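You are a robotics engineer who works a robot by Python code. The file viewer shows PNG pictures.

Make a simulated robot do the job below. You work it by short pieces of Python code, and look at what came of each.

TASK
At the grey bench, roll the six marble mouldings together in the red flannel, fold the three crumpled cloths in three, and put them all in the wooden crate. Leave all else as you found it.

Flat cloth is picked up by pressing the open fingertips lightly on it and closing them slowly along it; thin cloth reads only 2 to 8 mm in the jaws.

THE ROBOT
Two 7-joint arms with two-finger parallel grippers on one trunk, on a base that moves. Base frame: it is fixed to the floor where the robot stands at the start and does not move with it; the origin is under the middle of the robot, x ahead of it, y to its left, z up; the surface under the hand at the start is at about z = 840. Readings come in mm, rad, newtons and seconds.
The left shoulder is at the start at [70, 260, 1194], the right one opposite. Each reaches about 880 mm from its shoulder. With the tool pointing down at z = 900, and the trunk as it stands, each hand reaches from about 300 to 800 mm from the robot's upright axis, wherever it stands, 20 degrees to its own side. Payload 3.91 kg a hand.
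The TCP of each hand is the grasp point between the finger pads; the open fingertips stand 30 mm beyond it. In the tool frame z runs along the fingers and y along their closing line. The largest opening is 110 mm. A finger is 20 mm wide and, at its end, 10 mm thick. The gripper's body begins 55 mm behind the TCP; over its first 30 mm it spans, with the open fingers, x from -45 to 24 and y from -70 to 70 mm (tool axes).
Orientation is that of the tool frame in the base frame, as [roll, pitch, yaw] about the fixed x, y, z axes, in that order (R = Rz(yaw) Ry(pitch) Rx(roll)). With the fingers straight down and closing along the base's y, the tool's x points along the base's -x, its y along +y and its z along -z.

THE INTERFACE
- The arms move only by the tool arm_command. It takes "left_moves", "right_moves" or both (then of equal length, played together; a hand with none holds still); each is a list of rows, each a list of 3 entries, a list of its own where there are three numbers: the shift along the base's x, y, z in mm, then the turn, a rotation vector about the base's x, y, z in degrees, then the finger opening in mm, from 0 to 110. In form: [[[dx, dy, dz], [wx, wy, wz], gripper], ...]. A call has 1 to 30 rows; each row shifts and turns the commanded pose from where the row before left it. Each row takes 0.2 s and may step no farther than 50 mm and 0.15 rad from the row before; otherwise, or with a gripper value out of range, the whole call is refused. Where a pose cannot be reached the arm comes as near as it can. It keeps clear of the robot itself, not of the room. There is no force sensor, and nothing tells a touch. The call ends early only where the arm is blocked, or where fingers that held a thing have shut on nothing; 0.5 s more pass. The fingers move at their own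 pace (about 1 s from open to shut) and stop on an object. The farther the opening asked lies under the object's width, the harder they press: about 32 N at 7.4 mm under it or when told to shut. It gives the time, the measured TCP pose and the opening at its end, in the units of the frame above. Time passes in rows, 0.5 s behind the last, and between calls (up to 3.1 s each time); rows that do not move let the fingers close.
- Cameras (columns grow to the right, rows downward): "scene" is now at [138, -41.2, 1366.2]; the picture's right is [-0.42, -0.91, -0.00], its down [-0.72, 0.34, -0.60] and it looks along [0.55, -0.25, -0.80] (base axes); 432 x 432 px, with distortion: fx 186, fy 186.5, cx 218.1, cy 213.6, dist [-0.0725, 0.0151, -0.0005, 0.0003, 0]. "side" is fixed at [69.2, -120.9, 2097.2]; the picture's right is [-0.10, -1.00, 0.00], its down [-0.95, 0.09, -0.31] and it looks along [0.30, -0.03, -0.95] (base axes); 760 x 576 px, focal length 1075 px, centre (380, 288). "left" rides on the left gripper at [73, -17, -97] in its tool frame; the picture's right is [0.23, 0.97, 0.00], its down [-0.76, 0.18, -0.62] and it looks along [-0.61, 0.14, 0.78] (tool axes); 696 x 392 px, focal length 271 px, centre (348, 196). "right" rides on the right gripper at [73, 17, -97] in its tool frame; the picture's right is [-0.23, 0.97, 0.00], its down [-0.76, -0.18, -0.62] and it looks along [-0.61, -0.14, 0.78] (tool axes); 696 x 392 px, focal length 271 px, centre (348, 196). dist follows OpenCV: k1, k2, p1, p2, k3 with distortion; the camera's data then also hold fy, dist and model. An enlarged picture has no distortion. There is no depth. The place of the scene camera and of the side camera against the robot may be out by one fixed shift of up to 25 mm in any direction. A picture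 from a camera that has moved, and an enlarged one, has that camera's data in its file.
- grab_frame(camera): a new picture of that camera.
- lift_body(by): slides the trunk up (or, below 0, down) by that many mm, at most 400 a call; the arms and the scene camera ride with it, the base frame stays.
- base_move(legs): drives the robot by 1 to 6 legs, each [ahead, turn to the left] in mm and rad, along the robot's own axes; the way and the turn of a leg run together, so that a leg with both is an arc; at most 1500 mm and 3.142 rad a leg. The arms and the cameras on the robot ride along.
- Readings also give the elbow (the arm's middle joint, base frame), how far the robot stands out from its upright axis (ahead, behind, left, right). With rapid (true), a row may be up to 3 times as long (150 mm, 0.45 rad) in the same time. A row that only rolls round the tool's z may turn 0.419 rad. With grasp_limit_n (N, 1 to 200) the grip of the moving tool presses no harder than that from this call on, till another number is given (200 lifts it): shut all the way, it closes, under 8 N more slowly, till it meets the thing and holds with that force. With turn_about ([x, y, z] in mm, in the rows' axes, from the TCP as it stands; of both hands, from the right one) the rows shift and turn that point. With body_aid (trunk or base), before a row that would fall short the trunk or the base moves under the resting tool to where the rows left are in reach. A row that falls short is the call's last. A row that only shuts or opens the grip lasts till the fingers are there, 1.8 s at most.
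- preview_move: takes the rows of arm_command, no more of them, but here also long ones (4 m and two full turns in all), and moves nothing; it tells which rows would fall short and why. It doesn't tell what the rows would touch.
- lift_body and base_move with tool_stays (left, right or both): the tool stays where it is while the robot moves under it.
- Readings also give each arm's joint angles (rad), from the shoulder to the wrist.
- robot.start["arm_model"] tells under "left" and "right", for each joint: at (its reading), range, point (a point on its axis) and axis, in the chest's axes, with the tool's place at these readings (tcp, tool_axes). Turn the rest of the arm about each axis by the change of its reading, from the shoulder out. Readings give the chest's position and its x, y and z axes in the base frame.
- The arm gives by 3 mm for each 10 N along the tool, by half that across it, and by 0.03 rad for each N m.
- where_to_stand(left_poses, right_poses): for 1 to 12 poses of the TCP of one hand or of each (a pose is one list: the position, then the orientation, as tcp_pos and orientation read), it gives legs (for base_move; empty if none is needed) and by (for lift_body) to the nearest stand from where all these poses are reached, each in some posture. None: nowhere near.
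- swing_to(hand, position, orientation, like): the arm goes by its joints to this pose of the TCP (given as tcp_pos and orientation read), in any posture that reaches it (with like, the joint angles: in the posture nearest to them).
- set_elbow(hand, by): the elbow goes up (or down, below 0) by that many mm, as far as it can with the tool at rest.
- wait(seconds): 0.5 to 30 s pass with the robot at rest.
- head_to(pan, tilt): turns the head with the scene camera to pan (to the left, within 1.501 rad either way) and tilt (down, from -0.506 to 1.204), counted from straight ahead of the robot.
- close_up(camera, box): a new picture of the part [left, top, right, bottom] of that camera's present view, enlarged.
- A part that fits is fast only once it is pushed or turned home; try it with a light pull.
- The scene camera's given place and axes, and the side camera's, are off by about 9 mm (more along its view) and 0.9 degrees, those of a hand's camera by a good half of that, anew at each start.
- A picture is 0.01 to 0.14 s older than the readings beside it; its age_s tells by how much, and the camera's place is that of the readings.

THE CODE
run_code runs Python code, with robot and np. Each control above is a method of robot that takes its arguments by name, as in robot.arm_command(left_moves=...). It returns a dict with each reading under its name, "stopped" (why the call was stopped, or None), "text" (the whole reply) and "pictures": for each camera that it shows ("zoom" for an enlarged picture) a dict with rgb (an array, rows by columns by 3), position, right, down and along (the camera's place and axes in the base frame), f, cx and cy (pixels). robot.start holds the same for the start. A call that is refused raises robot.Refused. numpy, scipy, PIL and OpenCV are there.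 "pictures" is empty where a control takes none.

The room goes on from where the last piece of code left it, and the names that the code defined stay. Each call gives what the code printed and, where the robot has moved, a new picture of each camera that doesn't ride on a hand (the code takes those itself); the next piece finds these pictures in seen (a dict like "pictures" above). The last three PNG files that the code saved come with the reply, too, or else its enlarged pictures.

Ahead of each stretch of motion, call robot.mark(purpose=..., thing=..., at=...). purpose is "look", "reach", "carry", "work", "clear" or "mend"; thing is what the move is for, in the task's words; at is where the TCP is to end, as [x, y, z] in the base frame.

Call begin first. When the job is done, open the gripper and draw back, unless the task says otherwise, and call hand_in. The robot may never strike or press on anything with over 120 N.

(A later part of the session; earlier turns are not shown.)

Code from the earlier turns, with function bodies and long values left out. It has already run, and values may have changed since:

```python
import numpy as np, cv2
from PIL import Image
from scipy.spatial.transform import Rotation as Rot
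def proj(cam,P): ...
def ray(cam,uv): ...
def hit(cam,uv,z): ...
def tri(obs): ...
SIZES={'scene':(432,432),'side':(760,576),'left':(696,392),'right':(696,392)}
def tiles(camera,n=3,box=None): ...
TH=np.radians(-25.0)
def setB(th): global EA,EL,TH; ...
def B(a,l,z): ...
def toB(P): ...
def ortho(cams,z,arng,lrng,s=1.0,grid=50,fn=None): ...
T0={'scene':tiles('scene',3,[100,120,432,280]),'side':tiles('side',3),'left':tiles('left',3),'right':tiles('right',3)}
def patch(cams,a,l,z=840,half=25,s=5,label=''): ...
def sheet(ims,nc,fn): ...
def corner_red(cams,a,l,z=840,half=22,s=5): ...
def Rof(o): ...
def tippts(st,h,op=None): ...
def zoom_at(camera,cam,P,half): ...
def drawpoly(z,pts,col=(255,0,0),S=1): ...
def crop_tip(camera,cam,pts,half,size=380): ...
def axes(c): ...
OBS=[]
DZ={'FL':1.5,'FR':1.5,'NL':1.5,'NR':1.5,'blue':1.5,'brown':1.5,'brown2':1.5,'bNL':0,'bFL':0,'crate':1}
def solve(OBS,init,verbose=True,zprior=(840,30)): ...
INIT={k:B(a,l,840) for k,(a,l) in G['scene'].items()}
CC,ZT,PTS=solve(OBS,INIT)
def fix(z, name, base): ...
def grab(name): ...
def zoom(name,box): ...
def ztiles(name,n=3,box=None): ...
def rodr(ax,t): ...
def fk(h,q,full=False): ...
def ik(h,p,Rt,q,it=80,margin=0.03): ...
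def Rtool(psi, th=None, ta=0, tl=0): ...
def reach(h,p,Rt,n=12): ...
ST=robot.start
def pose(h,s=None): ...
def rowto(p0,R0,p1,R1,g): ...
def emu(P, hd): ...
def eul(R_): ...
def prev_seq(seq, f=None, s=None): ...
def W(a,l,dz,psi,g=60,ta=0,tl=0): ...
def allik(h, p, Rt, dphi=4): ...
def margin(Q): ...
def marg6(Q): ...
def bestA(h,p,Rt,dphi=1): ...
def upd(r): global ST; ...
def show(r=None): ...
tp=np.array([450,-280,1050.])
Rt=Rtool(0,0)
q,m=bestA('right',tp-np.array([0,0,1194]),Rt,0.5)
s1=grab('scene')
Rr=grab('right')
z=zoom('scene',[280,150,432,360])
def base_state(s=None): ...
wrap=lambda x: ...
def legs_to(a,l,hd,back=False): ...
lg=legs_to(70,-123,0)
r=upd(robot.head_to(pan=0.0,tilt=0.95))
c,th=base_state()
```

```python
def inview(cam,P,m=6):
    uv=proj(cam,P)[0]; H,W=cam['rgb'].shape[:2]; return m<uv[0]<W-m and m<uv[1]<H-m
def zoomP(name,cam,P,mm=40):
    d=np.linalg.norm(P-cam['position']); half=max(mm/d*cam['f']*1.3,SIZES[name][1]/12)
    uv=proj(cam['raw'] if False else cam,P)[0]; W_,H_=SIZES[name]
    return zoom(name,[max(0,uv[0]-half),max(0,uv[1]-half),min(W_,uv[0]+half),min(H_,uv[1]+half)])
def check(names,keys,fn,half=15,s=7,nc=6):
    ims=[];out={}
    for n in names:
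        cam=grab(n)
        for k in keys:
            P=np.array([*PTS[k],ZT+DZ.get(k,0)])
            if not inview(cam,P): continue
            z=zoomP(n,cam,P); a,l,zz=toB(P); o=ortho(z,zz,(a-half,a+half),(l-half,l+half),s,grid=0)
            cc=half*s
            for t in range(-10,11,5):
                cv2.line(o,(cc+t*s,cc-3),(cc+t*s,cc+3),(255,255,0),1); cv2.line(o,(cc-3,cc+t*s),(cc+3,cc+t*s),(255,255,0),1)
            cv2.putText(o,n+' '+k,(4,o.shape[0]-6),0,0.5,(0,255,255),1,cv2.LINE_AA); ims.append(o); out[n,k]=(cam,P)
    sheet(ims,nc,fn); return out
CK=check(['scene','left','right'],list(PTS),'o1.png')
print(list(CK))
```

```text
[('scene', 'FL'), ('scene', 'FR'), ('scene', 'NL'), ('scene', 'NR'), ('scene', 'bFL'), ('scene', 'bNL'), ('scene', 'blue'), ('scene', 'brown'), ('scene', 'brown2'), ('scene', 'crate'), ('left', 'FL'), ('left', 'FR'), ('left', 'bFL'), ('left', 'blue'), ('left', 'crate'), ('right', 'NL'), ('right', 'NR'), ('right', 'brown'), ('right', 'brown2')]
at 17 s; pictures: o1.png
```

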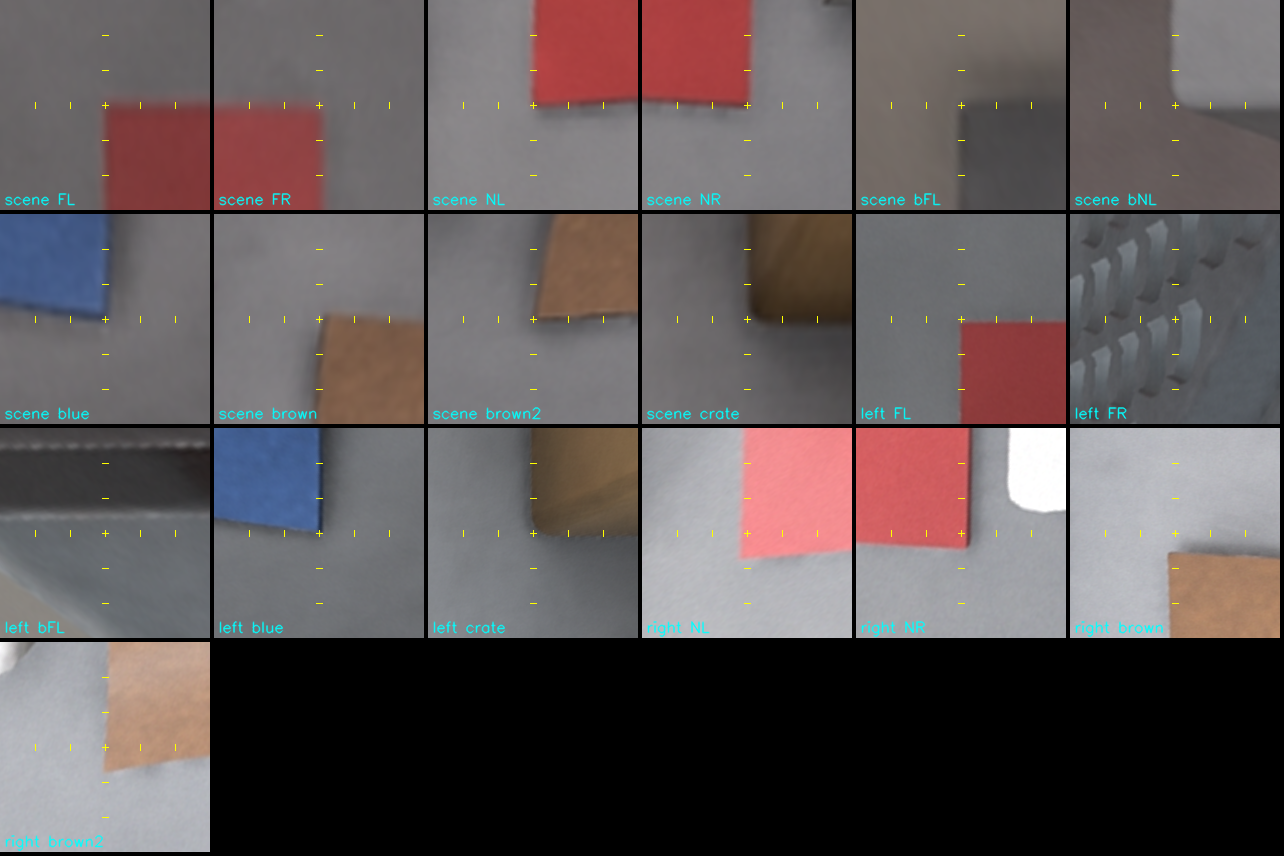

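```python
def addobs(CK,off):
    for (n,k),(da,dl) in off.items():
        cam,P=CK[n,k]; d=P+da*EA+dl*EL-cam['position']; d/=np.linalg.norm(d)
        OBS.append((n,cam['raw']['position'],axes(cam['raw']),axes(cam).T@d,'pt',k))
addobs(CK,{('scene','FL'):(.3,.1),('scene','FR'):(.3,-.5),('scene','NL'):(0,0),('scene','NR'):(0,-.3),('scene','bFL'):(.8,.4),('scene','bNL'):(-.2,.4),('scene','blue'):(0,-.2),('scene','brown'):(.6,-.5),('scene','brown2'):(.2,-.4),('scene','crate'):(-.4,-.2),
 ('left','FL'):(-.4,0),('left','blue'):(.3,-.2),('left','crate'):(-.3,.2),('right','NL'):(-3.6,1),('right','NR'):(-2.1,-1),('right','brown'):(-2.7,.9),('right','brown2'):(-3.5,0)})
CC,ZT,PTS=solve(OBS,INIT); ZG=ZT+30
F0={c:[fix(z,c,z) for z in T0[c]] for c in T0}
S1=ztiles('scene',3,[55,130,432,290])
ortho(F0['side'],ZT+8,(340,720),(-320,380),2,fn='o1.png')
ortho(S1,ZT+8,(340,720),(-320,380),2,fn='o2.png')
ortho(S1,ZT,(340,940),(-760,-240),2,fn='o3.png')
```

```text
scene [-11.6   9.8   5.4] [ 0.03  0.49 -0.53]
side [-15.2   6.1   5.7] [-0.62 -0.41  0.25]
left [-2.   2.9 -8.2] [ 0.36 -0.39  0.18]
right [10.6  0.  -4.9] [-0.14  0.05 -0.17]
zt 838.212163734381 +- 1.017536198683297 finger [ 9.83085839 30.34709211  0.90739955]
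[('scene', 'FL', 0.1), ('scene', 'FR', 0.5), ('scene', 'NL', 0.4), ('scene', 'NR', 1.0), ('scene', 'blue', 0.3), ('scene', 'brown', 1.1), ('scene', 'brown2', 0.3), ('scene', 'bNL', 0.2), ('scene', 'bFL', 0.7), ('scene', 'crate', 0.5), ('side', 'FL', 0.4), ('side', 'FR', 0.1), ('side', 'NL', 0.1), ('side', 'NR', 0.2), ('side', 'blue', 0.2), ('side', 'brown', 0.2), ('side', 'brown2', 0.4), ('side', 'bNL', 0.3), ('side', 'crate', 0.4), ('left', 'FL', 0.2), ('left', 'blue', 0.2), ('left', 'bNL', 0.6), ('right', 'FR', 0.4), ('right', 'blue', 0.3), ('right', 'brown', 0.7), ('right', 'bFL', 0.6), ('right', 'crate', 0.7), ('left', ('left', 1, 0), 0.2), ('left', ('left', 1, 1), 0.2), ('left', ('left', -1, 0), 0.4), ('left', ('left', -1, 1), 0.5), ('right', ('right', 1, 0), 0.4), ('right', ('right', 1, 1), 2.0), ('right', ('right', -1, 0), 0.4), ('right', ('right', -1, 1), 1.1), ('scene', ('left', 1, 0), 1.1), ('scene', ('left', -1, 0), 0.5), ('scene', ('right', 1, 0), 0.3), ('scene', ('right', -1, 0), 0.3), ('scene', ('right', -1, 1), 1.1), ('side', ('left', 1, 0), 0.1), ('side', ('left', -1, 0), 0.2), ('side', ('right', 1, 0), 0.5), ('scene', 'FL', 0.3), ('scene', 'FR', 0.5), ('scene', 'NL', 0.3), ('scene', 'NR', 0.3), ('scene', 'bFL', 0.2), ('scene', 'bNL', 0.1), ('scene', 'blue', 0.4), ('scene', 'brown', 0.9), ('scene', 'brown2', 0.5), ('scene', 'crate', 0.4), ('left', 'FL', 0.4), ('left', 'blue', 0.4), ('left', 'crate', 0.2), ('right', 'NL', 0.4), ('right', 'NR', 1.4), ('right', 'brown', 1.0), ('right', 'brown2', 1.0)]
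FL [756.5   4.9 838.2]
FR [ 756.  -257.1  838.2]
NL [394.8   8.9 838.2]
NR [ 394.3 -253.6  838.2]
bFL [883.6 338.  838.2]
bNL [366.  338.4 838.2]
blue [674.5  83.2 838.2]
brown [ 571.  -310.4  838.2]
brown2 [ 389.  -288.9  838.2]
crate [ 612.7 -336.4  838.2]
at 17 s; pictures: o1.png, o2.png, o3.png
```

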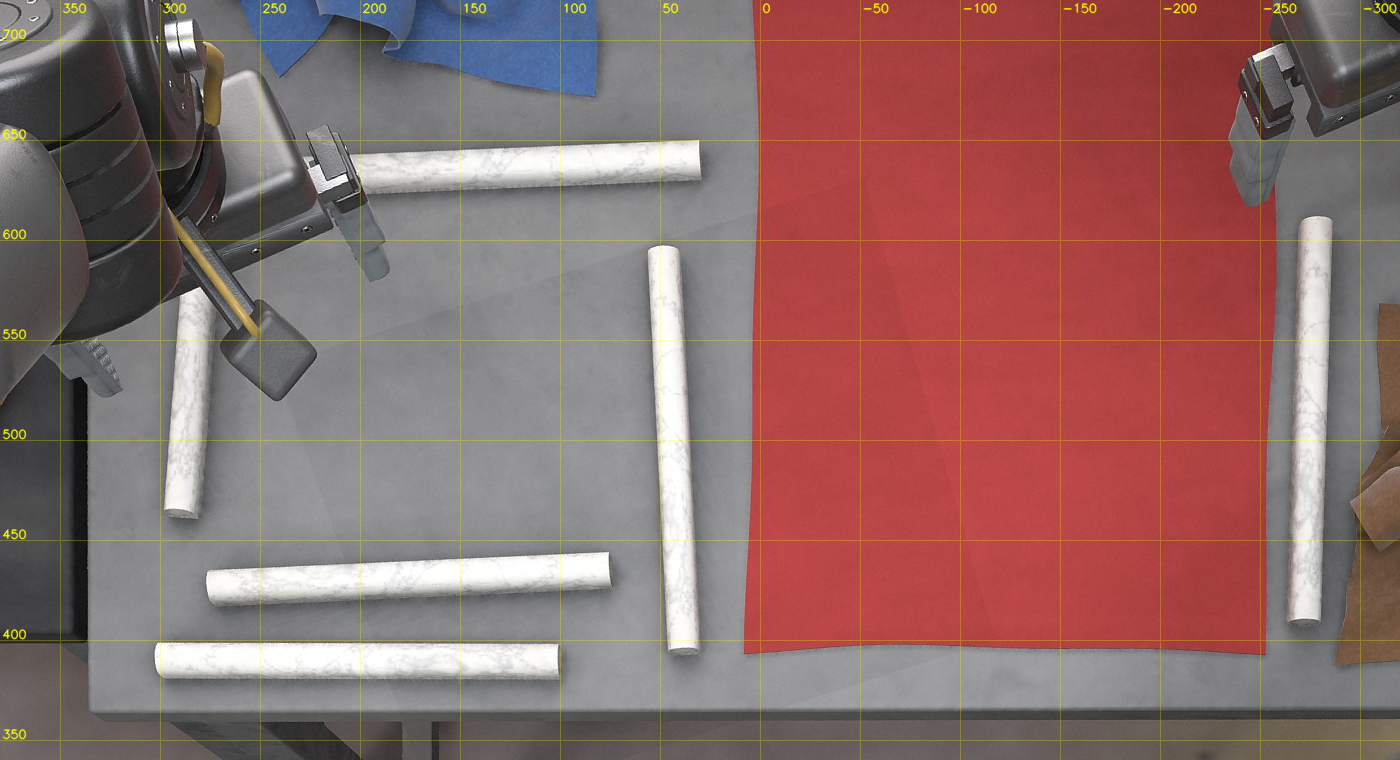

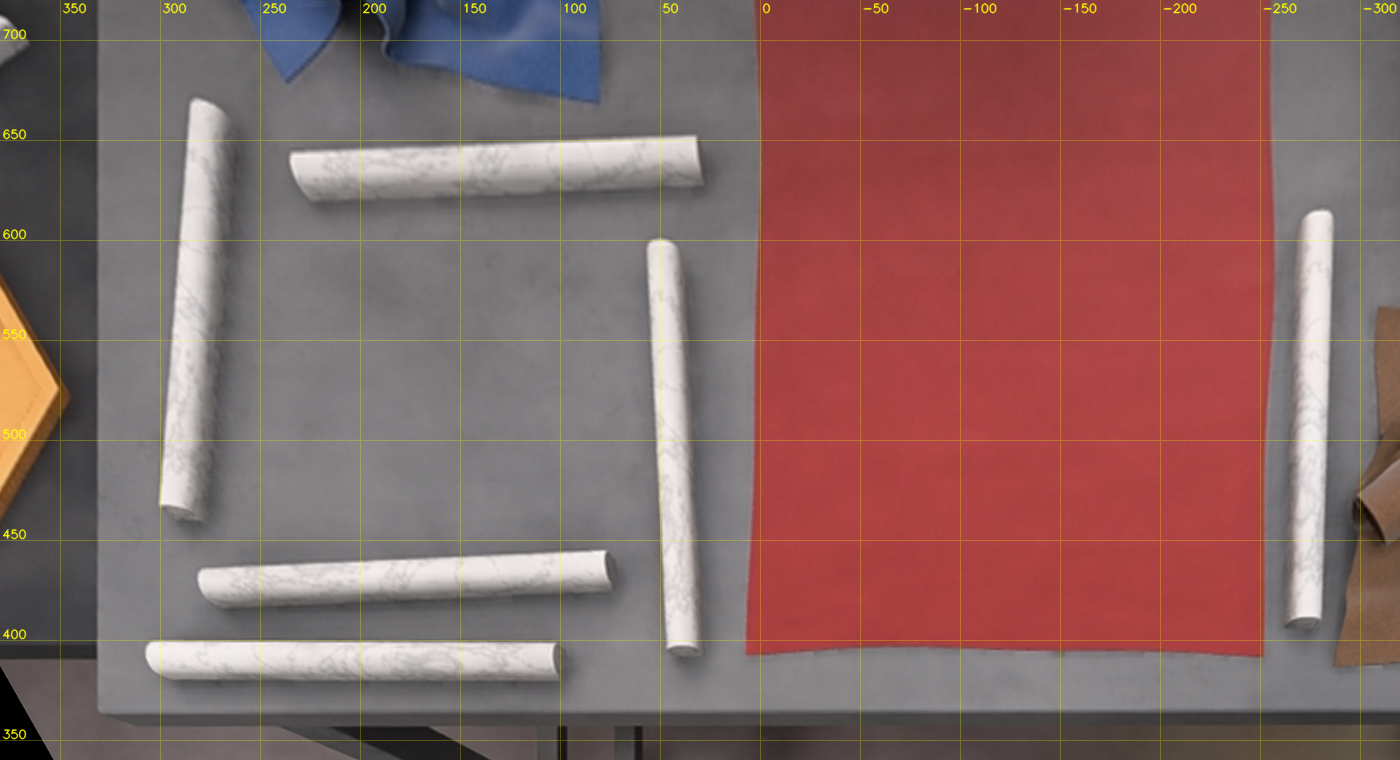

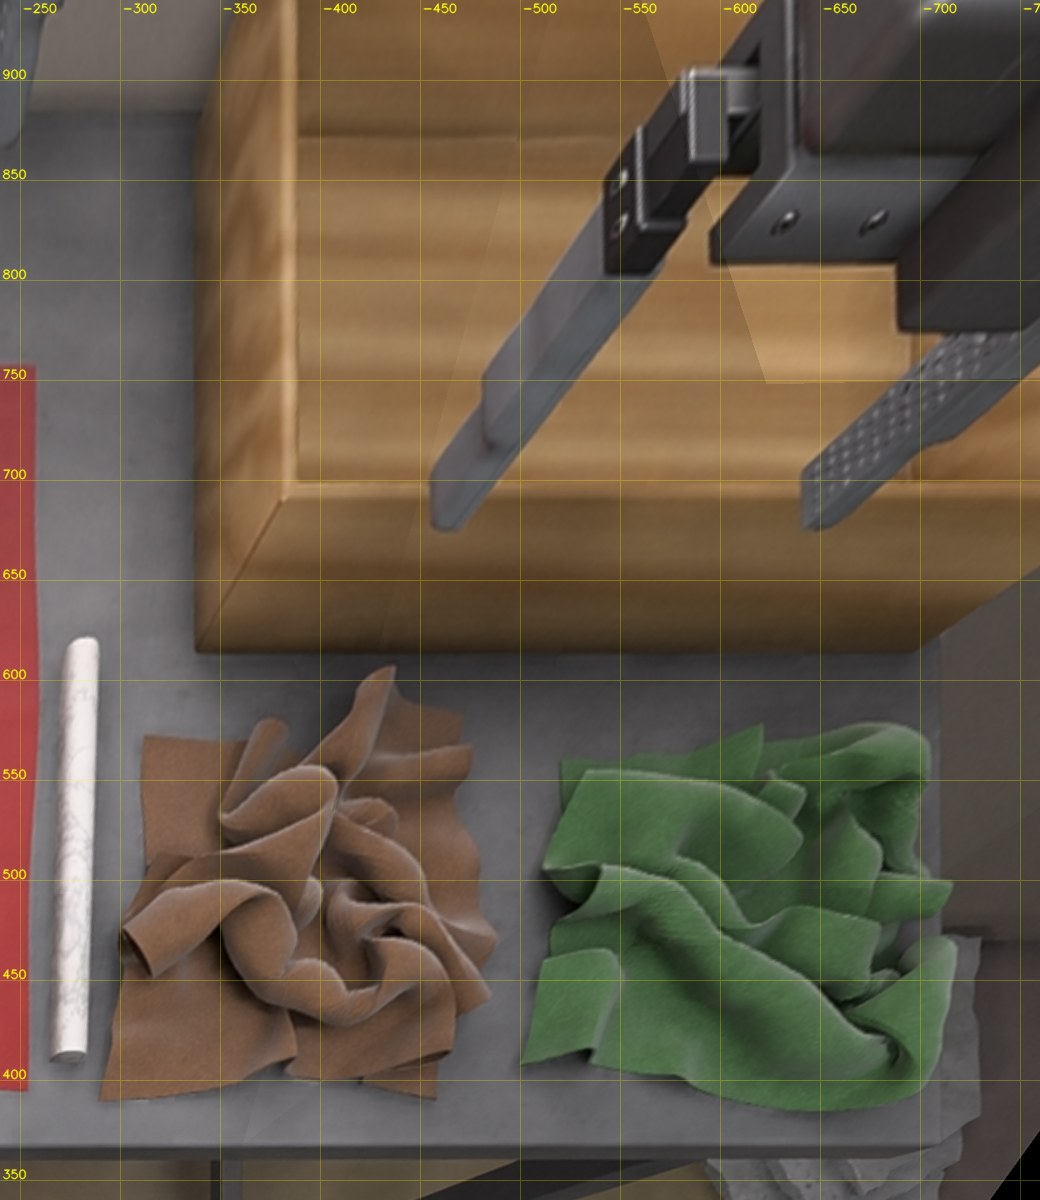

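```python
from scipy.spatial.transform import Slerp
GCMD={'left':110.,'right':110.}
def wp(a,l,dz,psi,g=None,r=0,v=45,ta=0,tl=0):
    # dz: height of the fingertips over the bench (tool upright); the point given is the middle between the fingertips
    R_=Rtool(psi,None,ta,tl); return dict(p=B(a,l,ZT+dz)-30*R_[:,2],R=R_,g=g,r=r,v=v)
def plan(paths,w=0.14,acc=22,start=None):
    hs=list(paths); n=len(paths[hs[0]])
    N={}
    for h in hs:
        p0,R0=pose(h) if start is None else start[h][:2]
        g=GCMD[h] if start is None else start[h][2]; lst=[dict(p=p0,R=R0,g=g,r=0,v=45)]
        for q in paths[h]:
            q=dict(q); q['g']=lst[-1]['g'] if q['g'] is None else q['g']; lst.append(q)
        N[h]=lst
    M=60; u=np.linspace(0,n,n*M+1); D={}
    for h in hs:
        Pw=np.array([q['p'] for q in N[h]]); P=np.stack([np.interp(u,np.arange(n+1),Pw[:,i]) for i in range(3)],1)
        for k in range(1,n):
            r=N[h][k]['r']; l0=np.linalg.norm(Pw[k]-Pw[k-1]); l1=np.linalg.norm(Pw[k+1]-Pw[k])
            if r>0 and l0>1e-6 and l1>1e-6:
                f0=min(r/l0,0.5 if N[h][k-1]['r']>0 else 0.95); f1=min(r/l1,0.5 if N[h][k+1]['r']>0 and k+1<n else 0.95)
                A=Pw[k]+(Pw[k-1]-Pw[k])*f0; C=Pw[k]+(Pw[k+1]-Pw[k])*f1
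                m=(u>=k-f0)&(u<=k+f1); t=np.where(u[m]<k,0.5-0.5*(k-u[m])/f0,0.5+0.5*(u[m]-k)/f1)[:,None]
                P[m]=(1-t)**2*A+2*t*(1-t)*Pw[k]+t*t*C
        Rs=Slerp(np.arange(n+1),Rot.from_matrix(np.array([q['R'] for q in N[h]])))
        Gs=np.array([q['g'] for q in N[h]],float); D[h]=(P,Rs,Gs)
    seg=np.minimum((u[1:]-1e-9).astype(int)+1,n); dt=np.full(len(u)-1,1e-4); ds=np.full(len(u)-1,1e-4)
    for h in hs:
        P,Rs,Gs=D[h]; dp=np.linalg.norm(np.diff(P,axis=0),axis=1); RR=Rs(u); da=(RR[1:]*RR[:-1].inv()).magnitude()
        v=np.array([N[h][k]['v'] for k in seg],float); dg=np.abs(np.diff(np.interp(u,np.arange(n+1),Gs)))
        dt=np.maximum.reduce([dt,dp/v,da/w,dg/22]); ds=np.maximum.reduce([ds,dp,da*250,dg*0.5])
    vel=ds/dt; vn=np.concatenate([[4],np.minimum(vel[:-1],vel[1:]),[3]])
    for k in range(1,n):
        if max(N[h][k]['r'] for h in hs)==0: vn[k*M]=min(vn[k*M],4)
    for i in range(len(ds)): vn[i+1]=min(vn[i+1],np.sqrt(vn[i]**2+2*acc*ds[i]))
    for i in range(len(ds)-1,-1,-1): vn[i]=min(vn[i],np.sqrt(vn[i+1]**2+2*acc*ds[i]))
    T=np.concatenate([[0],np.cumsum(np.maximum(dt,2*ds/(vn[1:]+vn[:-1])))]); K=int(np.ceil(T[-1]-1e-6)); uu=np.interp(np.linspace(0,T[-1],K+1),T,u)
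    out={}
    for h in hs:
        P,Rs,Gs=D[h]; pp=np.stack([np.interp(uu,u,P[:,i]) for i in range(3)],1); RR=Rs(np.clip(uu,0,n)).as_matrix(); gg=np.interp(uu,np.arange(n+1),Gs)
        g0=Gs[0]; rows=[]
        for i in range(K):
            g=gg[i+1]; tgt=Gs[min(n,int(np.ceil(uu[i+1]-1e-9)))]
            if abs(tgt-g)<3: g=tgt
            if abs(g-g0)<3 and g!=tgt: g=g0
            g0=g; rows.append(rowto(pp[i],RR[i],pp[i+1],RR[i+1],round(g,1)))
        out[h]=rows
    return out
def hold(rows,gs):
    # append resting rows with these openings (one list, or a dict by hand)
    for h in rows:
        for g in (gs[h] if isinstance(gs,dict) else gs): rows[h].append([[0.,0.,0.],[0.,0.,0.],float(g)])
    return rows
def cat(*rs): return {h:sum([r[h] for r in rs],[]) for h in rs[0]}
def prev(rows):
    n=len(next(iter(rows.values()))); k=int(np.ceil(n/30)); kw={}
    for h,rr in rows.items():
        o=[]
        for i in range(0,n,k):
            R_=Rot.identity(); d=np.zeros(3)
            for x in rr[i:i+k]: d+=x[0]; R_=Rot.from_rotvec(np.radians(x[1]))*R_
            o.append([d.tolist(),np.degrees(R_.as_rotvec()).tolist(),rr[min(n,i+k)-1][2]])
        kw[h+'_moves']=o
    return robot.preview_move(**kw)['text']
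def run(rows,purpose=None,thing=None,check=True,quiet=False,**kw):
    n=len(next(iter(rows.values())))
    if check:
        t=prev(rows)
        if 'every row is in reach' not in t: raise RuntimeError(t)
    if purpose:
        h=next(iter(rows)); end=pose(h)[0]+np.sum([x[0] for x in rows[h]],0); robot.mark(purpose=purpose,thing=thing,at=[float(x) for x in end])
    k=int(np.ceil(n/30)); m=int(np.ceil(n/k))
    for i in range(0,n,m):
        r=upd(robot.arm_command(**{h+'_moves':rr[i:i+m] for h,rr in rows.items()},**kw))
        for h in rows: GCMD[h]=rows[h][min(n,i+m)-1][2]
        if r['stopped']: show(); raise RuntimeError('stopped: '+str(r['stopped']))
    if not quiet: print('rows',n); brief(list(rows))
    return r
def brief(hs=('left','right')):
    for h in hs:
        p,R_=pose(h); t=toB(p+30*R_[:,2]); t[2]-=ZT; psi=np.degrees(np.arctan2(R_[:,0]@EL,R_[:,0]@EA))
        print(' ',h,'tips',np.round(t,1),'psi %.1f'%psi,'lean',np.round(np.degrees(np.arcsin(toB(R_[:,2])[:2])),1),'open',ST[h+'_opening'],'q',np.round(ST[h+'_joint angles'],2).tolist(),'chest z',ST['chest position'][2],'t',ST['time_s'])
def pv(**hs): return prev_seq({h:[(q['p'],q['R'],q['g'] or 40) for q in l] for h,l in hs.items()})
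print(pv(left=[wp(636,130.5,60,-87.7),wp(636,130.5,2,-87.7),wp(460,174.5,30,-87.4),wp(460,174.5,2,-87.4),wp(425,201.5,2,-90),wp(411,201.5,25,-90),wp(411,201.5,2,-90),wp(411,201.5,35,-90),wp(532,-123,35,-90),wp(532,-123,2,-90),wp(532,-123,50,-90),wp(565,283,40,-3.5),wp(565,283,2,-3.5),wp(495,73,2,2.9),wp(495,58,50,2.9),wp(532,-123,50,90),wp(532,-123,17,90),wp(410,-38,40,90),wp(410,-38,0,90),wp(570,-38,50,90),wp(745,-38,0,90)]))
print(pv(right=[wp(510,-275,60,-1.7),wp(510,-275,2,-1.7),wp(510,-275,70,-1.7),wp(532,-123,70,-90),wp(532,-123,30,-90),wp(410,-208,40,-90),wp(410,-208,0,-90),wp(570,-208,50,-90),wp(745,-208,0,-90)]))
rows=plan({'left':[wp(636,130.5,55,-87.7,36,r=45),wp(636,130.5,2,-87.7,36,v=25)]})
for x in rows['left']: print(np.round(x[0],1),np.round(x[1],1),x[2])
```

```text
every row is in reach
right hand would fall short: row 4, 5, 6, 7, 8, 9 (row 4: the arm would meet the other arm; short by 77.0 mm and 0.768 rad; another posture of the arm reaches the last pose; with body_aid the robot looks for a place from which the rows are in reach)
[ 4.9  7.7 -5.8] [-0.  -0.   3.3] 110.0
[ 10.8  17.1 -12.9] [-0.  -0.   7.3] 101.5
[ 11.5  18.4 -13.8] [-0.  -0.   7.8] 95.2
[ 11.5  18.4 -13.8] [-0.  -0.   7.8] 89.0
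[ 11.5  18.4 -13.8] [-0.  -0.   7.8] 82.7
[ 11.5  18.4 -13.8] [-0.  -0.   7.8] 76.4
[ 11.5  18.4 -13.8] [-0.  -0.   7.8] 70.1
[ 11.5  18.4 -13.8] [-0.  -0.   7.8] 63.9
[ 11.5  18.4 -13.8] [-0.  -0.   7.8] 57.6
[ 11.5  18.4 -13.8] [-0.  -0.   7.8] 51.3
[ 11.4  18.1 -14. ] [-0.  -0.   7.8] 45.1
[  8.9  14.1 -16.6] [-0.  -0.   7.8] 36.0
[  5.5   8.7 -19.2] [-0.  -0.   3.5] 36.0
[  2.4   3.8 -23.7] [0. 0. 0.] 36.0
[  0.1   0.1 -13.3] [0. 0. 0.] 36.0
at 17 s; pictures: scene, side
```

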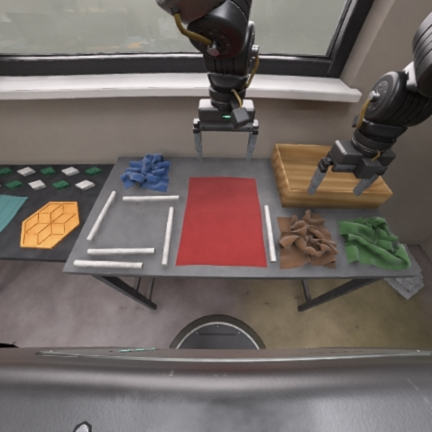

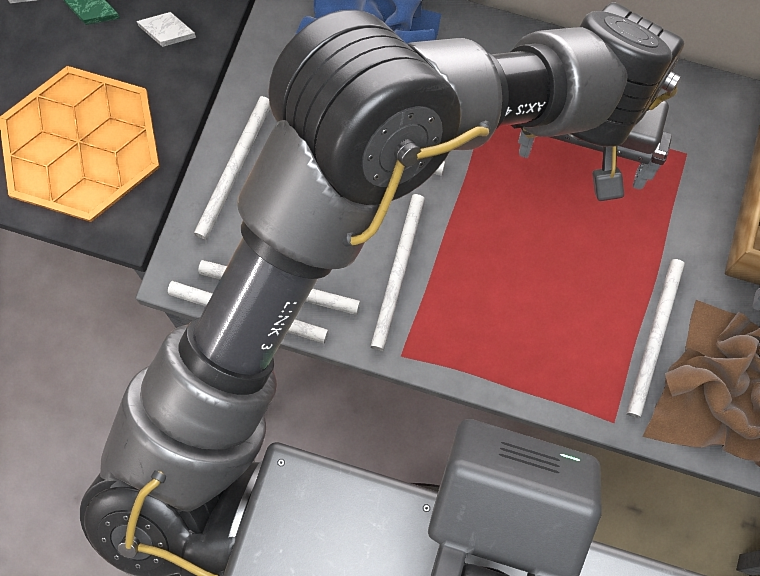

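```python
rows=plan({'left':[wp(636,130.5,60,-87.7,36,r=35),wp(636,130.5,2,-87.7,36,v=25)]})
run(rows,'reach','marble moulding')
def snap(name,fn,k=2):
    c=grab(name); Image.fromarray(c['rgb']).resize((c['rgb'].shape[1]*k,c['rgb'].shape[0]*k),Image.LANCZOS).save(fn); return c
c=snap('left','a.png')
def look(name,a,l,dz=10,mm=120,fn=None,k=2):
    cam=grab(name); P=B(a,l,ZT+dz); z=zoomP(name,cam,P,mm/1.3)
    if fn: Image.fromarray(z['rgb']).resize((int(z['rgb'].shape[1]*k),int(z['rgb'].shape[0]*k)),Image.LANCZOS).save(fn)
    return z
z=look('scene',636,130,20,130,'b.png')
```

```text
rows 15
  left tips [635.5 132.1   1.8] psi -87.7 lean [ 0.1 -0.2] open 36.0 q [1.76, 0.45, -2.18, 1.56, -1.05, 0.18, -2.0] chest z 1194.3 t 20.9
at 21 s; pictures: scene, side, a.png, b.png
```

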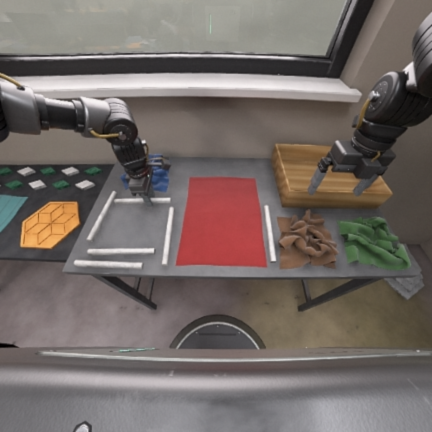

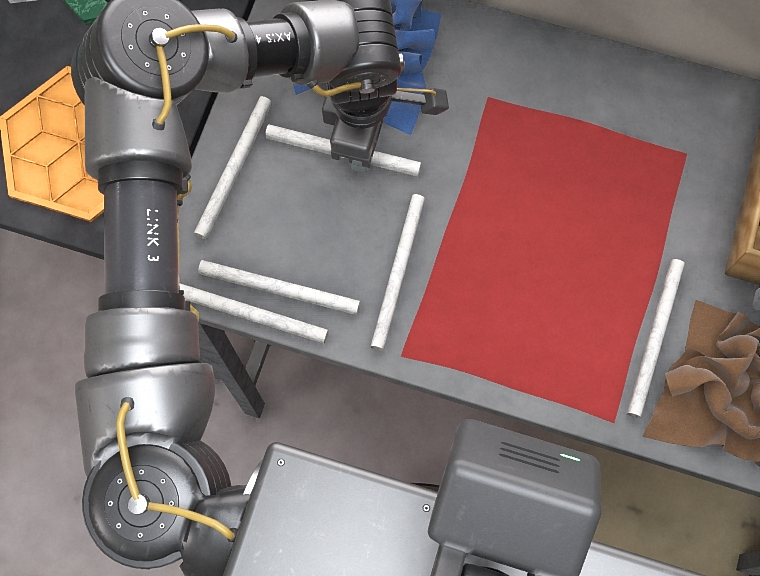

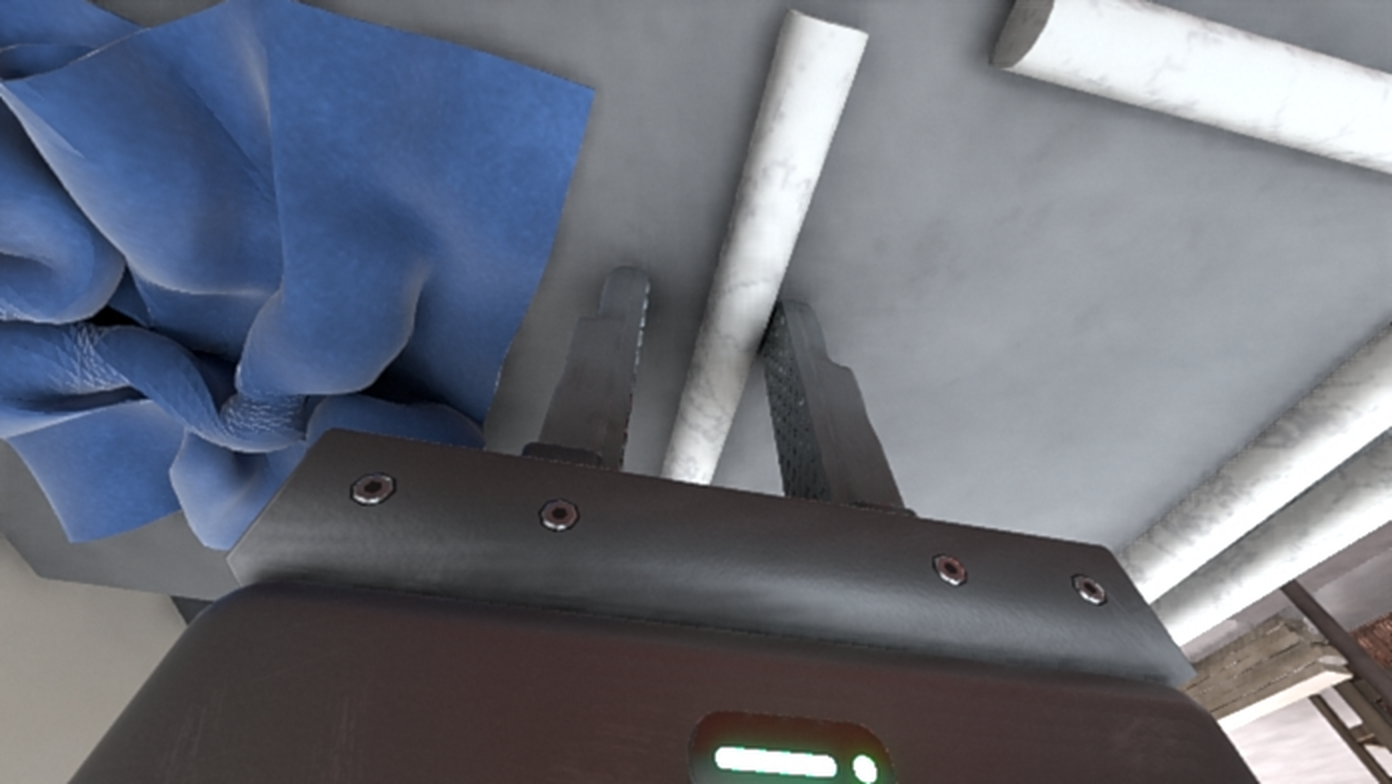

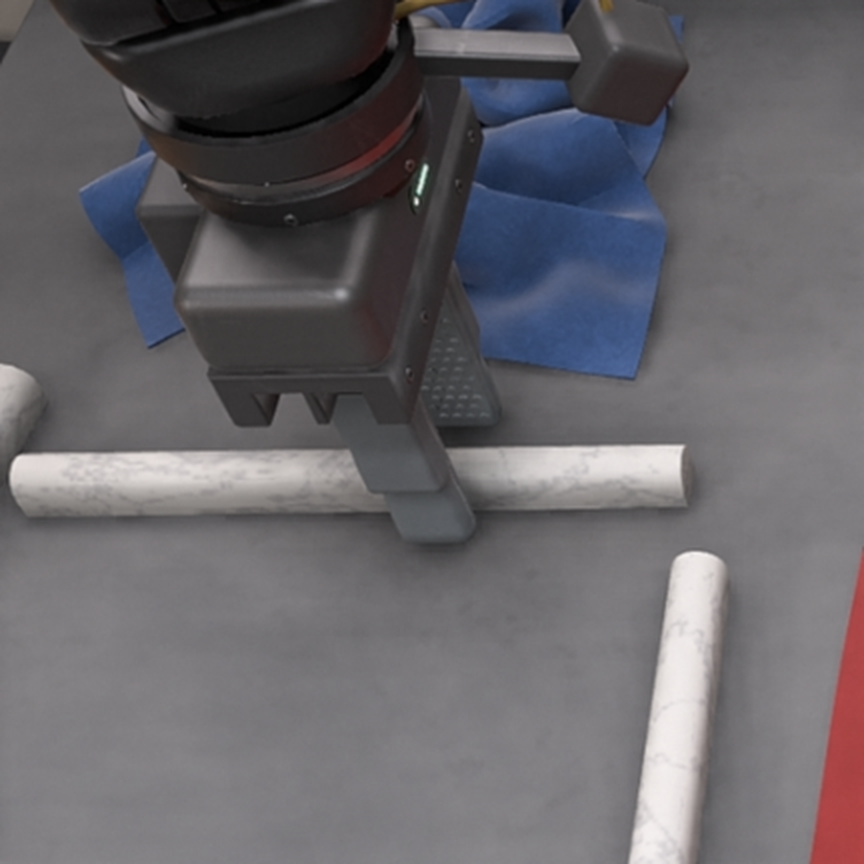

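```python
c=grab('left')
o=ortho(ztiles('left',2),ZT+8,(580,720),(0,200),4,grid=10)
for sg,pts in tippts(ST,'left').items():
    q=toB(pts); cv2.polylines(o,[np.int32(np.stack([(200-q[:,1])*4,(720-q[:,0])*4],1))],True,(255,0,0),1)
Image.fromarray(o).save('a.png')
CK=check(['left'],['blue','FL','NL'],'b.png')
```

```text
at 21 s; pictures: a.png, b.png
```

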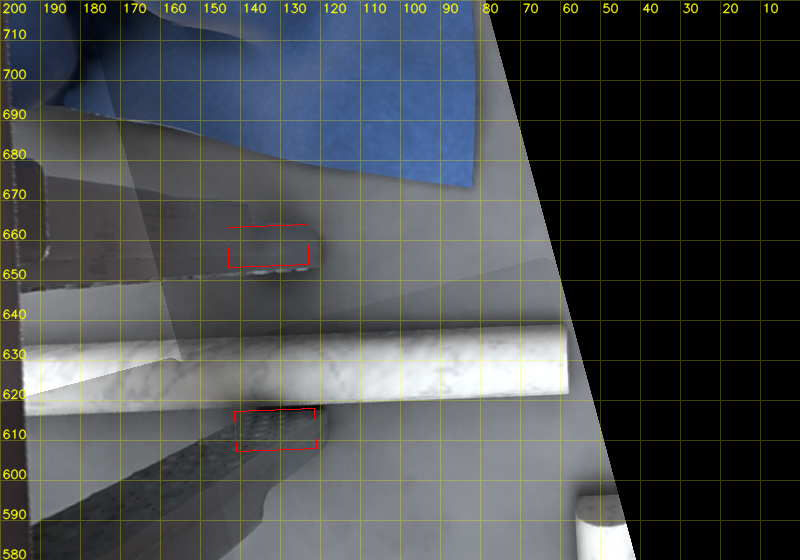

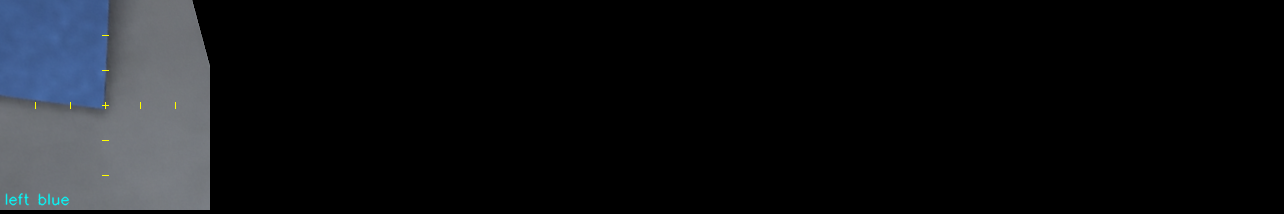

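```python
p=B(597.5,-123.1,1086.5)
for x in rows['left']:
    p=p+x[0]; print(np.round(toB(p)-[0,0,ZG],1),np.round(x[1],1),x[2])
print(ST['text'])
S2=ztiles('scene',2,[70,170,200,280]); D2=ztiles('side',2,[160,60,480,370])
sheet([ortho(S2,ZT+8,(360,720),(0,340),2),ortho(D2,ZT+8,(360,720),(0,340),2)],2,'a.png')
```

```text
[ 598.9 -113.8  212.5] [-0.  -0.   3.4] 110.0
[602.  -93.3 199.7] [-0.  -0.   7.4] 101.3
[605.3 -71.6 186.1] [-0.  -0.   7.9] 94.9
[608.5 -49.8 172.5] [-0.  -0.   7.9] 88.6
[611.8 -28.  158.8] [-0.  -0.   7.9] 82.2
[615.1  -6.2 145.2] [-0.  -0.   7.9] 75.8
[618.4  15.6 131.6] [-0.  -0.   7.9] 69.4
[621.7  37.4 118. ] [-0.  -0.   7.9] 63.1
[624.9  59.2 104.4] [-0.  -0.   7.9] 56.7
[628.2  80.9  90.8] [-0.  -0.   7.9] 50.3
[631.5 102.7  77.1] [-0.  -0.   7.9] 44.0
[634.  119.5  60.9] [-0.  -0.   7.8] 36.0
[635.4 128.4  40.3] [-0.  -0.   2.1] 36.0
[635.6 130.   15.7] [0. 0. 0.] 36.0
[635.6 130.    2.1] [0. 0. 0.] 36.0
time_s: 20.9
left_tcp_pos: [635.2, -133.3, 870.0]
left_orientation: [-3.14, -0.003, -1.943]
left_opening: 36.0
left_joint angles: [1.765, 0.447, -2.176, 1.564, -1.047, 0.176, -2.0]
left_elbow: [559.0, 65.0, 1245.0]
right_tcp_pos: [320.3, -574.1, 1049.4]
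right_orientation: [-3.14, 0.002, -0.403]
right_opening: 110.2
right_joint angles: [2.267, 0.67, -2.162, 2.136, -1.18, 0.384, -0.187]
right_elbow: [125.0, -702.0, 1382.0]
left joints allow a turn about the tool's z of: [1.047, -5.061]
trunk travel left (down, up): [-704.0, 236.0]
robot x, y, heading: [19.0, -143.7, -0.403]
stands out: [620.0, 280.0, 480.0, 550.0]
chest position: [16.2, -139.9, 1194.3]
chest axes: [[0.9201, -0.3916, -0.0002], [0.3916, 0.9201, 0.0], [0.0002, -0.0001, 1.0]]
head pan, tilt: [0.0, 0.948]
at 21 s; pictures: a.png
```

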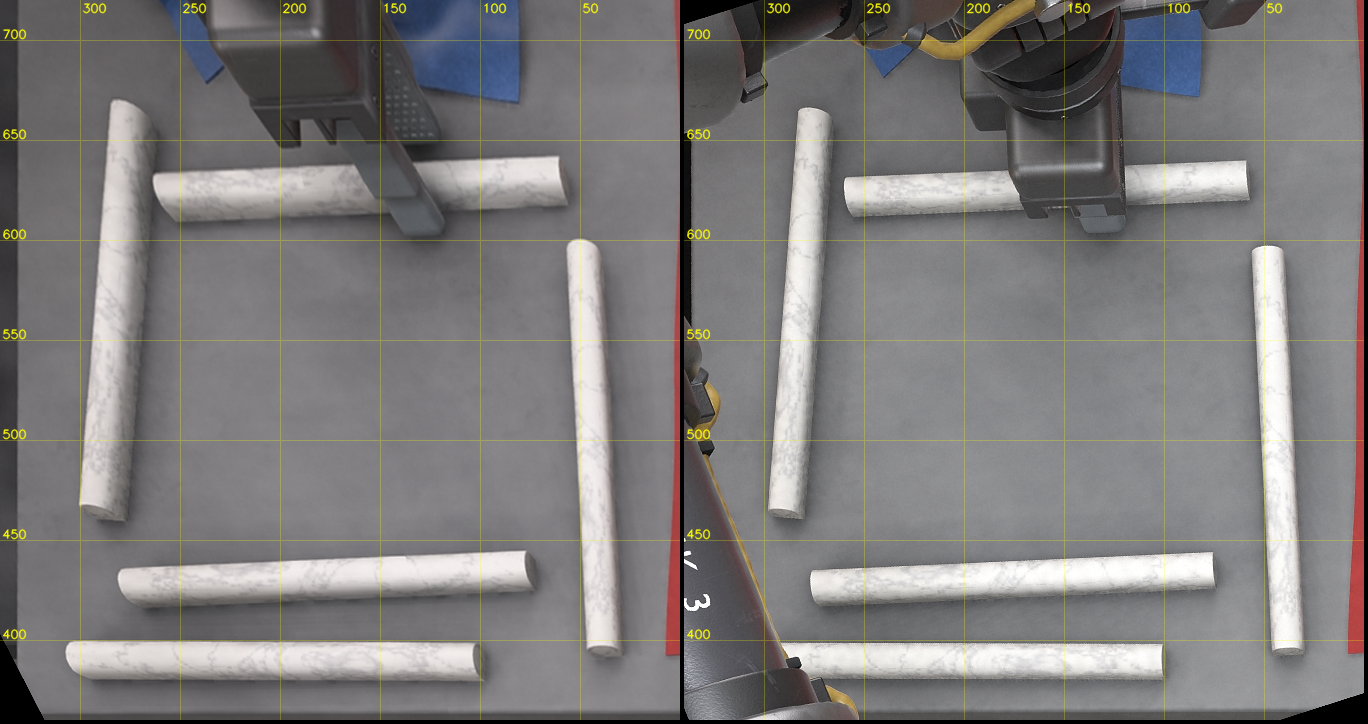

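```python
rows=plan({'left':[wp(626,158,2,-87.7,36,v=15)]})
rows=hold(rows,[26,0])
run(rows,'mend','marble moulding',grasp_limit_n=30)
c=snap('left','a.png',1)
```

```text
rows 5
  left tips [625.9 157.5   2.3] psi -87.7 lean [-0.4  0.3] open 15.3 q [1.78, 0.5, -2.19, 1.6, -1.05, 0.17, -2.03] chest z 1194.3 t 22.7
at 23 s; pictures: scene, side, a.png
```

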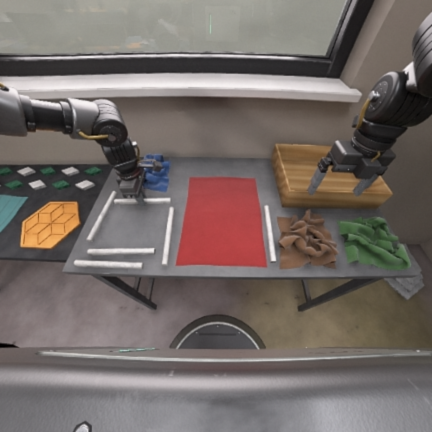

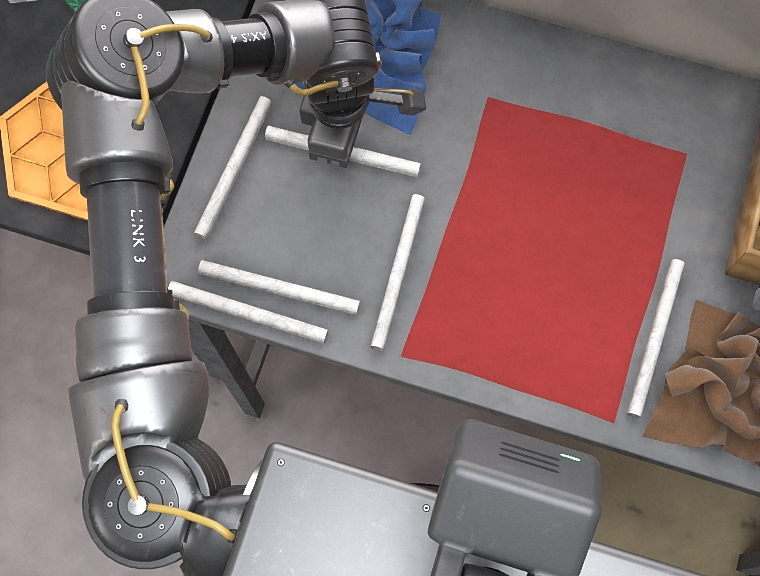

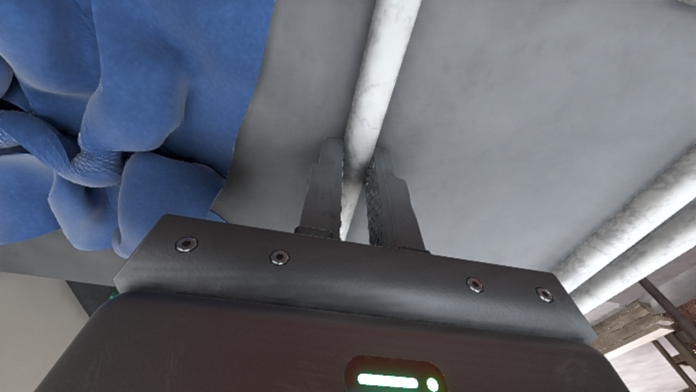

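```python
rows=plan({'left':[wp(626,158,38,-87.7,r=20,v=25),wp(461,173.5,38,-87.4,r=20,v=35),wp(461,173.5,2.3,-87.4,v=12)]})
run(rows,'carry','marble moulding')
def tv(arng,lrng,dz=8,s=2,names=('scene','side'),fn='a.png',nc=None,grid=50,n=2):
    ims=[]
    for nme in names:
        cam=grab(nme); uv=proj(cam,[B(a,l,ZT+dz) for a in arng for l in lrng]); W_,H_=SIZES[nme]
        if (uv[:,0]<-9000).any(): box=[0,0,W_,H_]
        else: box=[max(0,uv[:,0].min()-3),max(0,uv[:,1].min()-3),min(W_,uv[:,0].max()+3),min(H_,uv[:,1].max()+3)]
        o=ortho(ztiles(nme,n,box),ZT+dz,arng,lrng,s,grid); cv2.putText(o,nme,(40,o.shape[0]-6),0,0.5,(0,255,255),1,cv2.LINE_AA); ims.append(o)
    sheet(ims,nc or len(ims),fn)
tv((360,560),(20,320),names=('scene','left'))
```

```text
rows 10
  left tips [460.9 173.9   2.6] psi -87.2 lean [0.3 0. ] open 15.3 q [1.81, 0.74, -2.2, 2.27, -1.1, -0.16, -1.66] chest z 1194.6 t 25.6
at 26 s; pictures: scene, side, a.png
```

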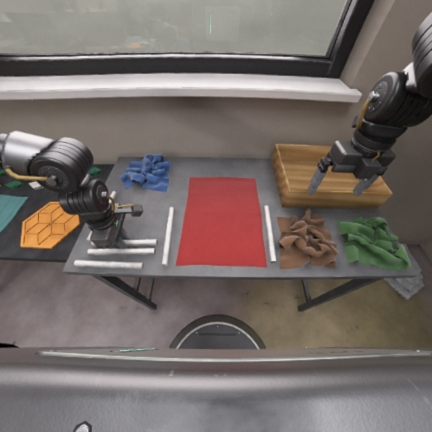

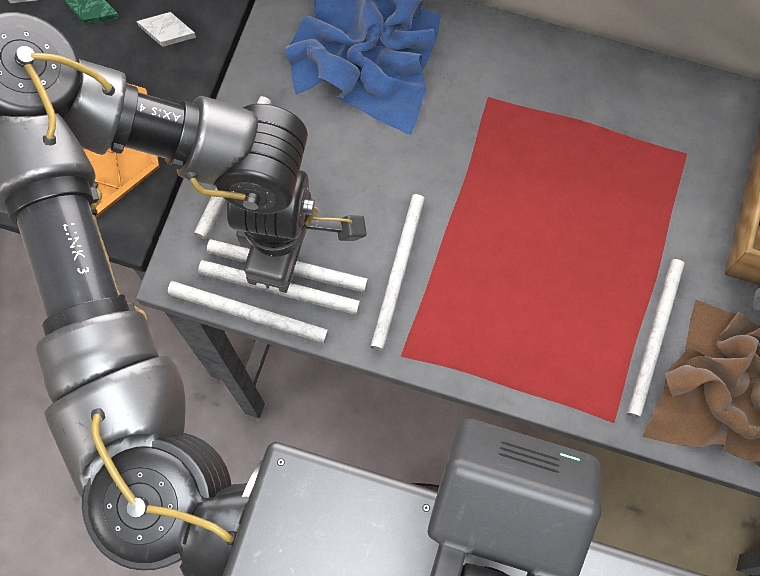

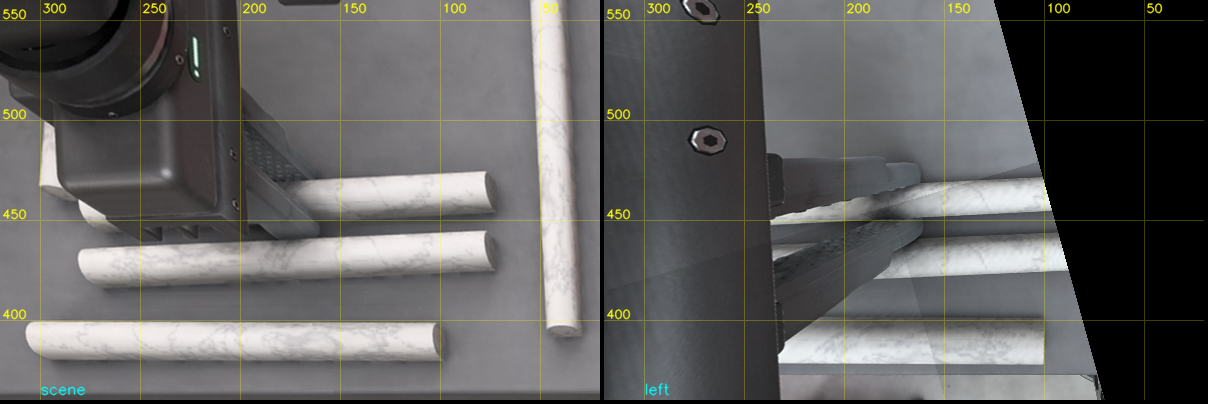

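```python
def openrow(**gs): return {h:[[[0.,0.,0.],[0.,0.,0.],float(g)]] for h,g in gs.items()}
r0=openrow(left=21); GCMD['left']=21
rows=cat(r0,plan({'left':[wp(461,174,28,-87.4,21,r=6,v=20),wp(446,175,28,-87.4,60,r=6,v=12),wp(446,175,2,-87.4,60,v=12)]}))
rows=hold(rows,[50,40,30,10])
run(rows,'reach','pair of marble mouldings')
tv((360,560),(20,320),names=('scene','left'))
```

```text
rows 11
  left tips [446.1 174.4   1.5] psi -87.5 lean [-0.1 -0. ] open 31.3 q [1.79, 0.75, -2.19, 2.32, -1.12, -0.18, -1.63] chest z 1194.6 t 34.0
at 40 s; pictures: scene, side, a.png
```

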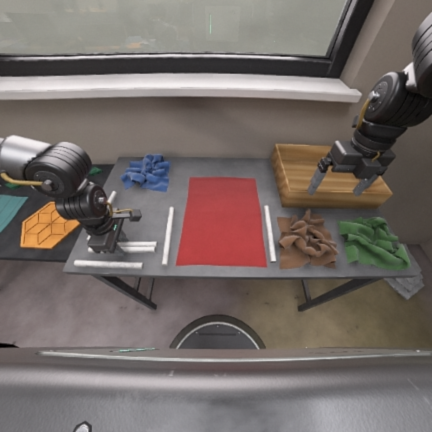

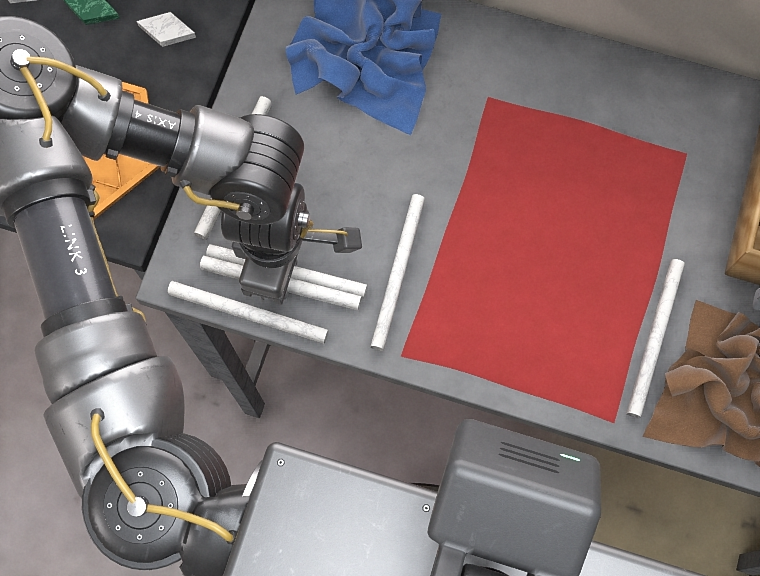

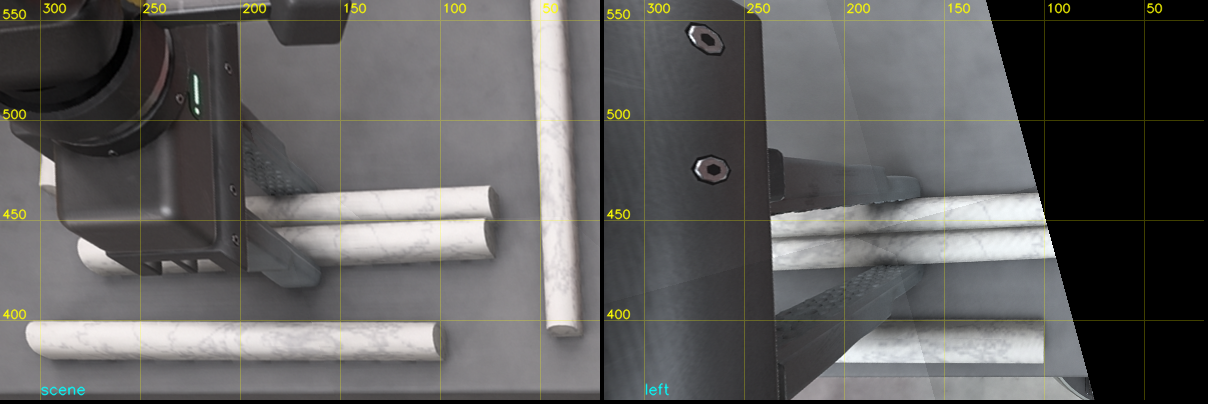

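```python
run(plan({'left':[wp(438,186,12,-88.5,r=10,v=12),wp(429,201,2,-90,v=12)]}),'carry','pair of marble mouldings')
r0=openrow(left=37); GCMD['left']=37
rows=cat(r0,plan({'left':[wp(429,201,28,-90,37,r=6,v=20),wp(413.5,201,28,-90,77,r=6,v=12),wp(413.5,201,2,-90,77,v=12)]}))
rows=hold(rows,[66,56,46,25])
run(rows,'reach','three marble mouldings')
tv((360,560),(20,320),names=('scene','left'),n=1)
```

```text
rows 4
  left tips [428.6 200.8   1.9] psi -89.9 lean [-0.1 -0.2] open 31.3 q [1.8, 0.85, -2.2, 2.37, -1.13, -0.21, -1.73] chest z 1194.6 t 43.4
rows 11
  left tips [413.5 201.    2. ] psi -89.9 lean [-0.1  0.3] open 47.3 q [1.79, 0.86, -2.2, 2.42, -1.16, -0.24, -1.68] chest z 1194.6 t 52.7
at 55 s; pictures: scene, side, a.png
```

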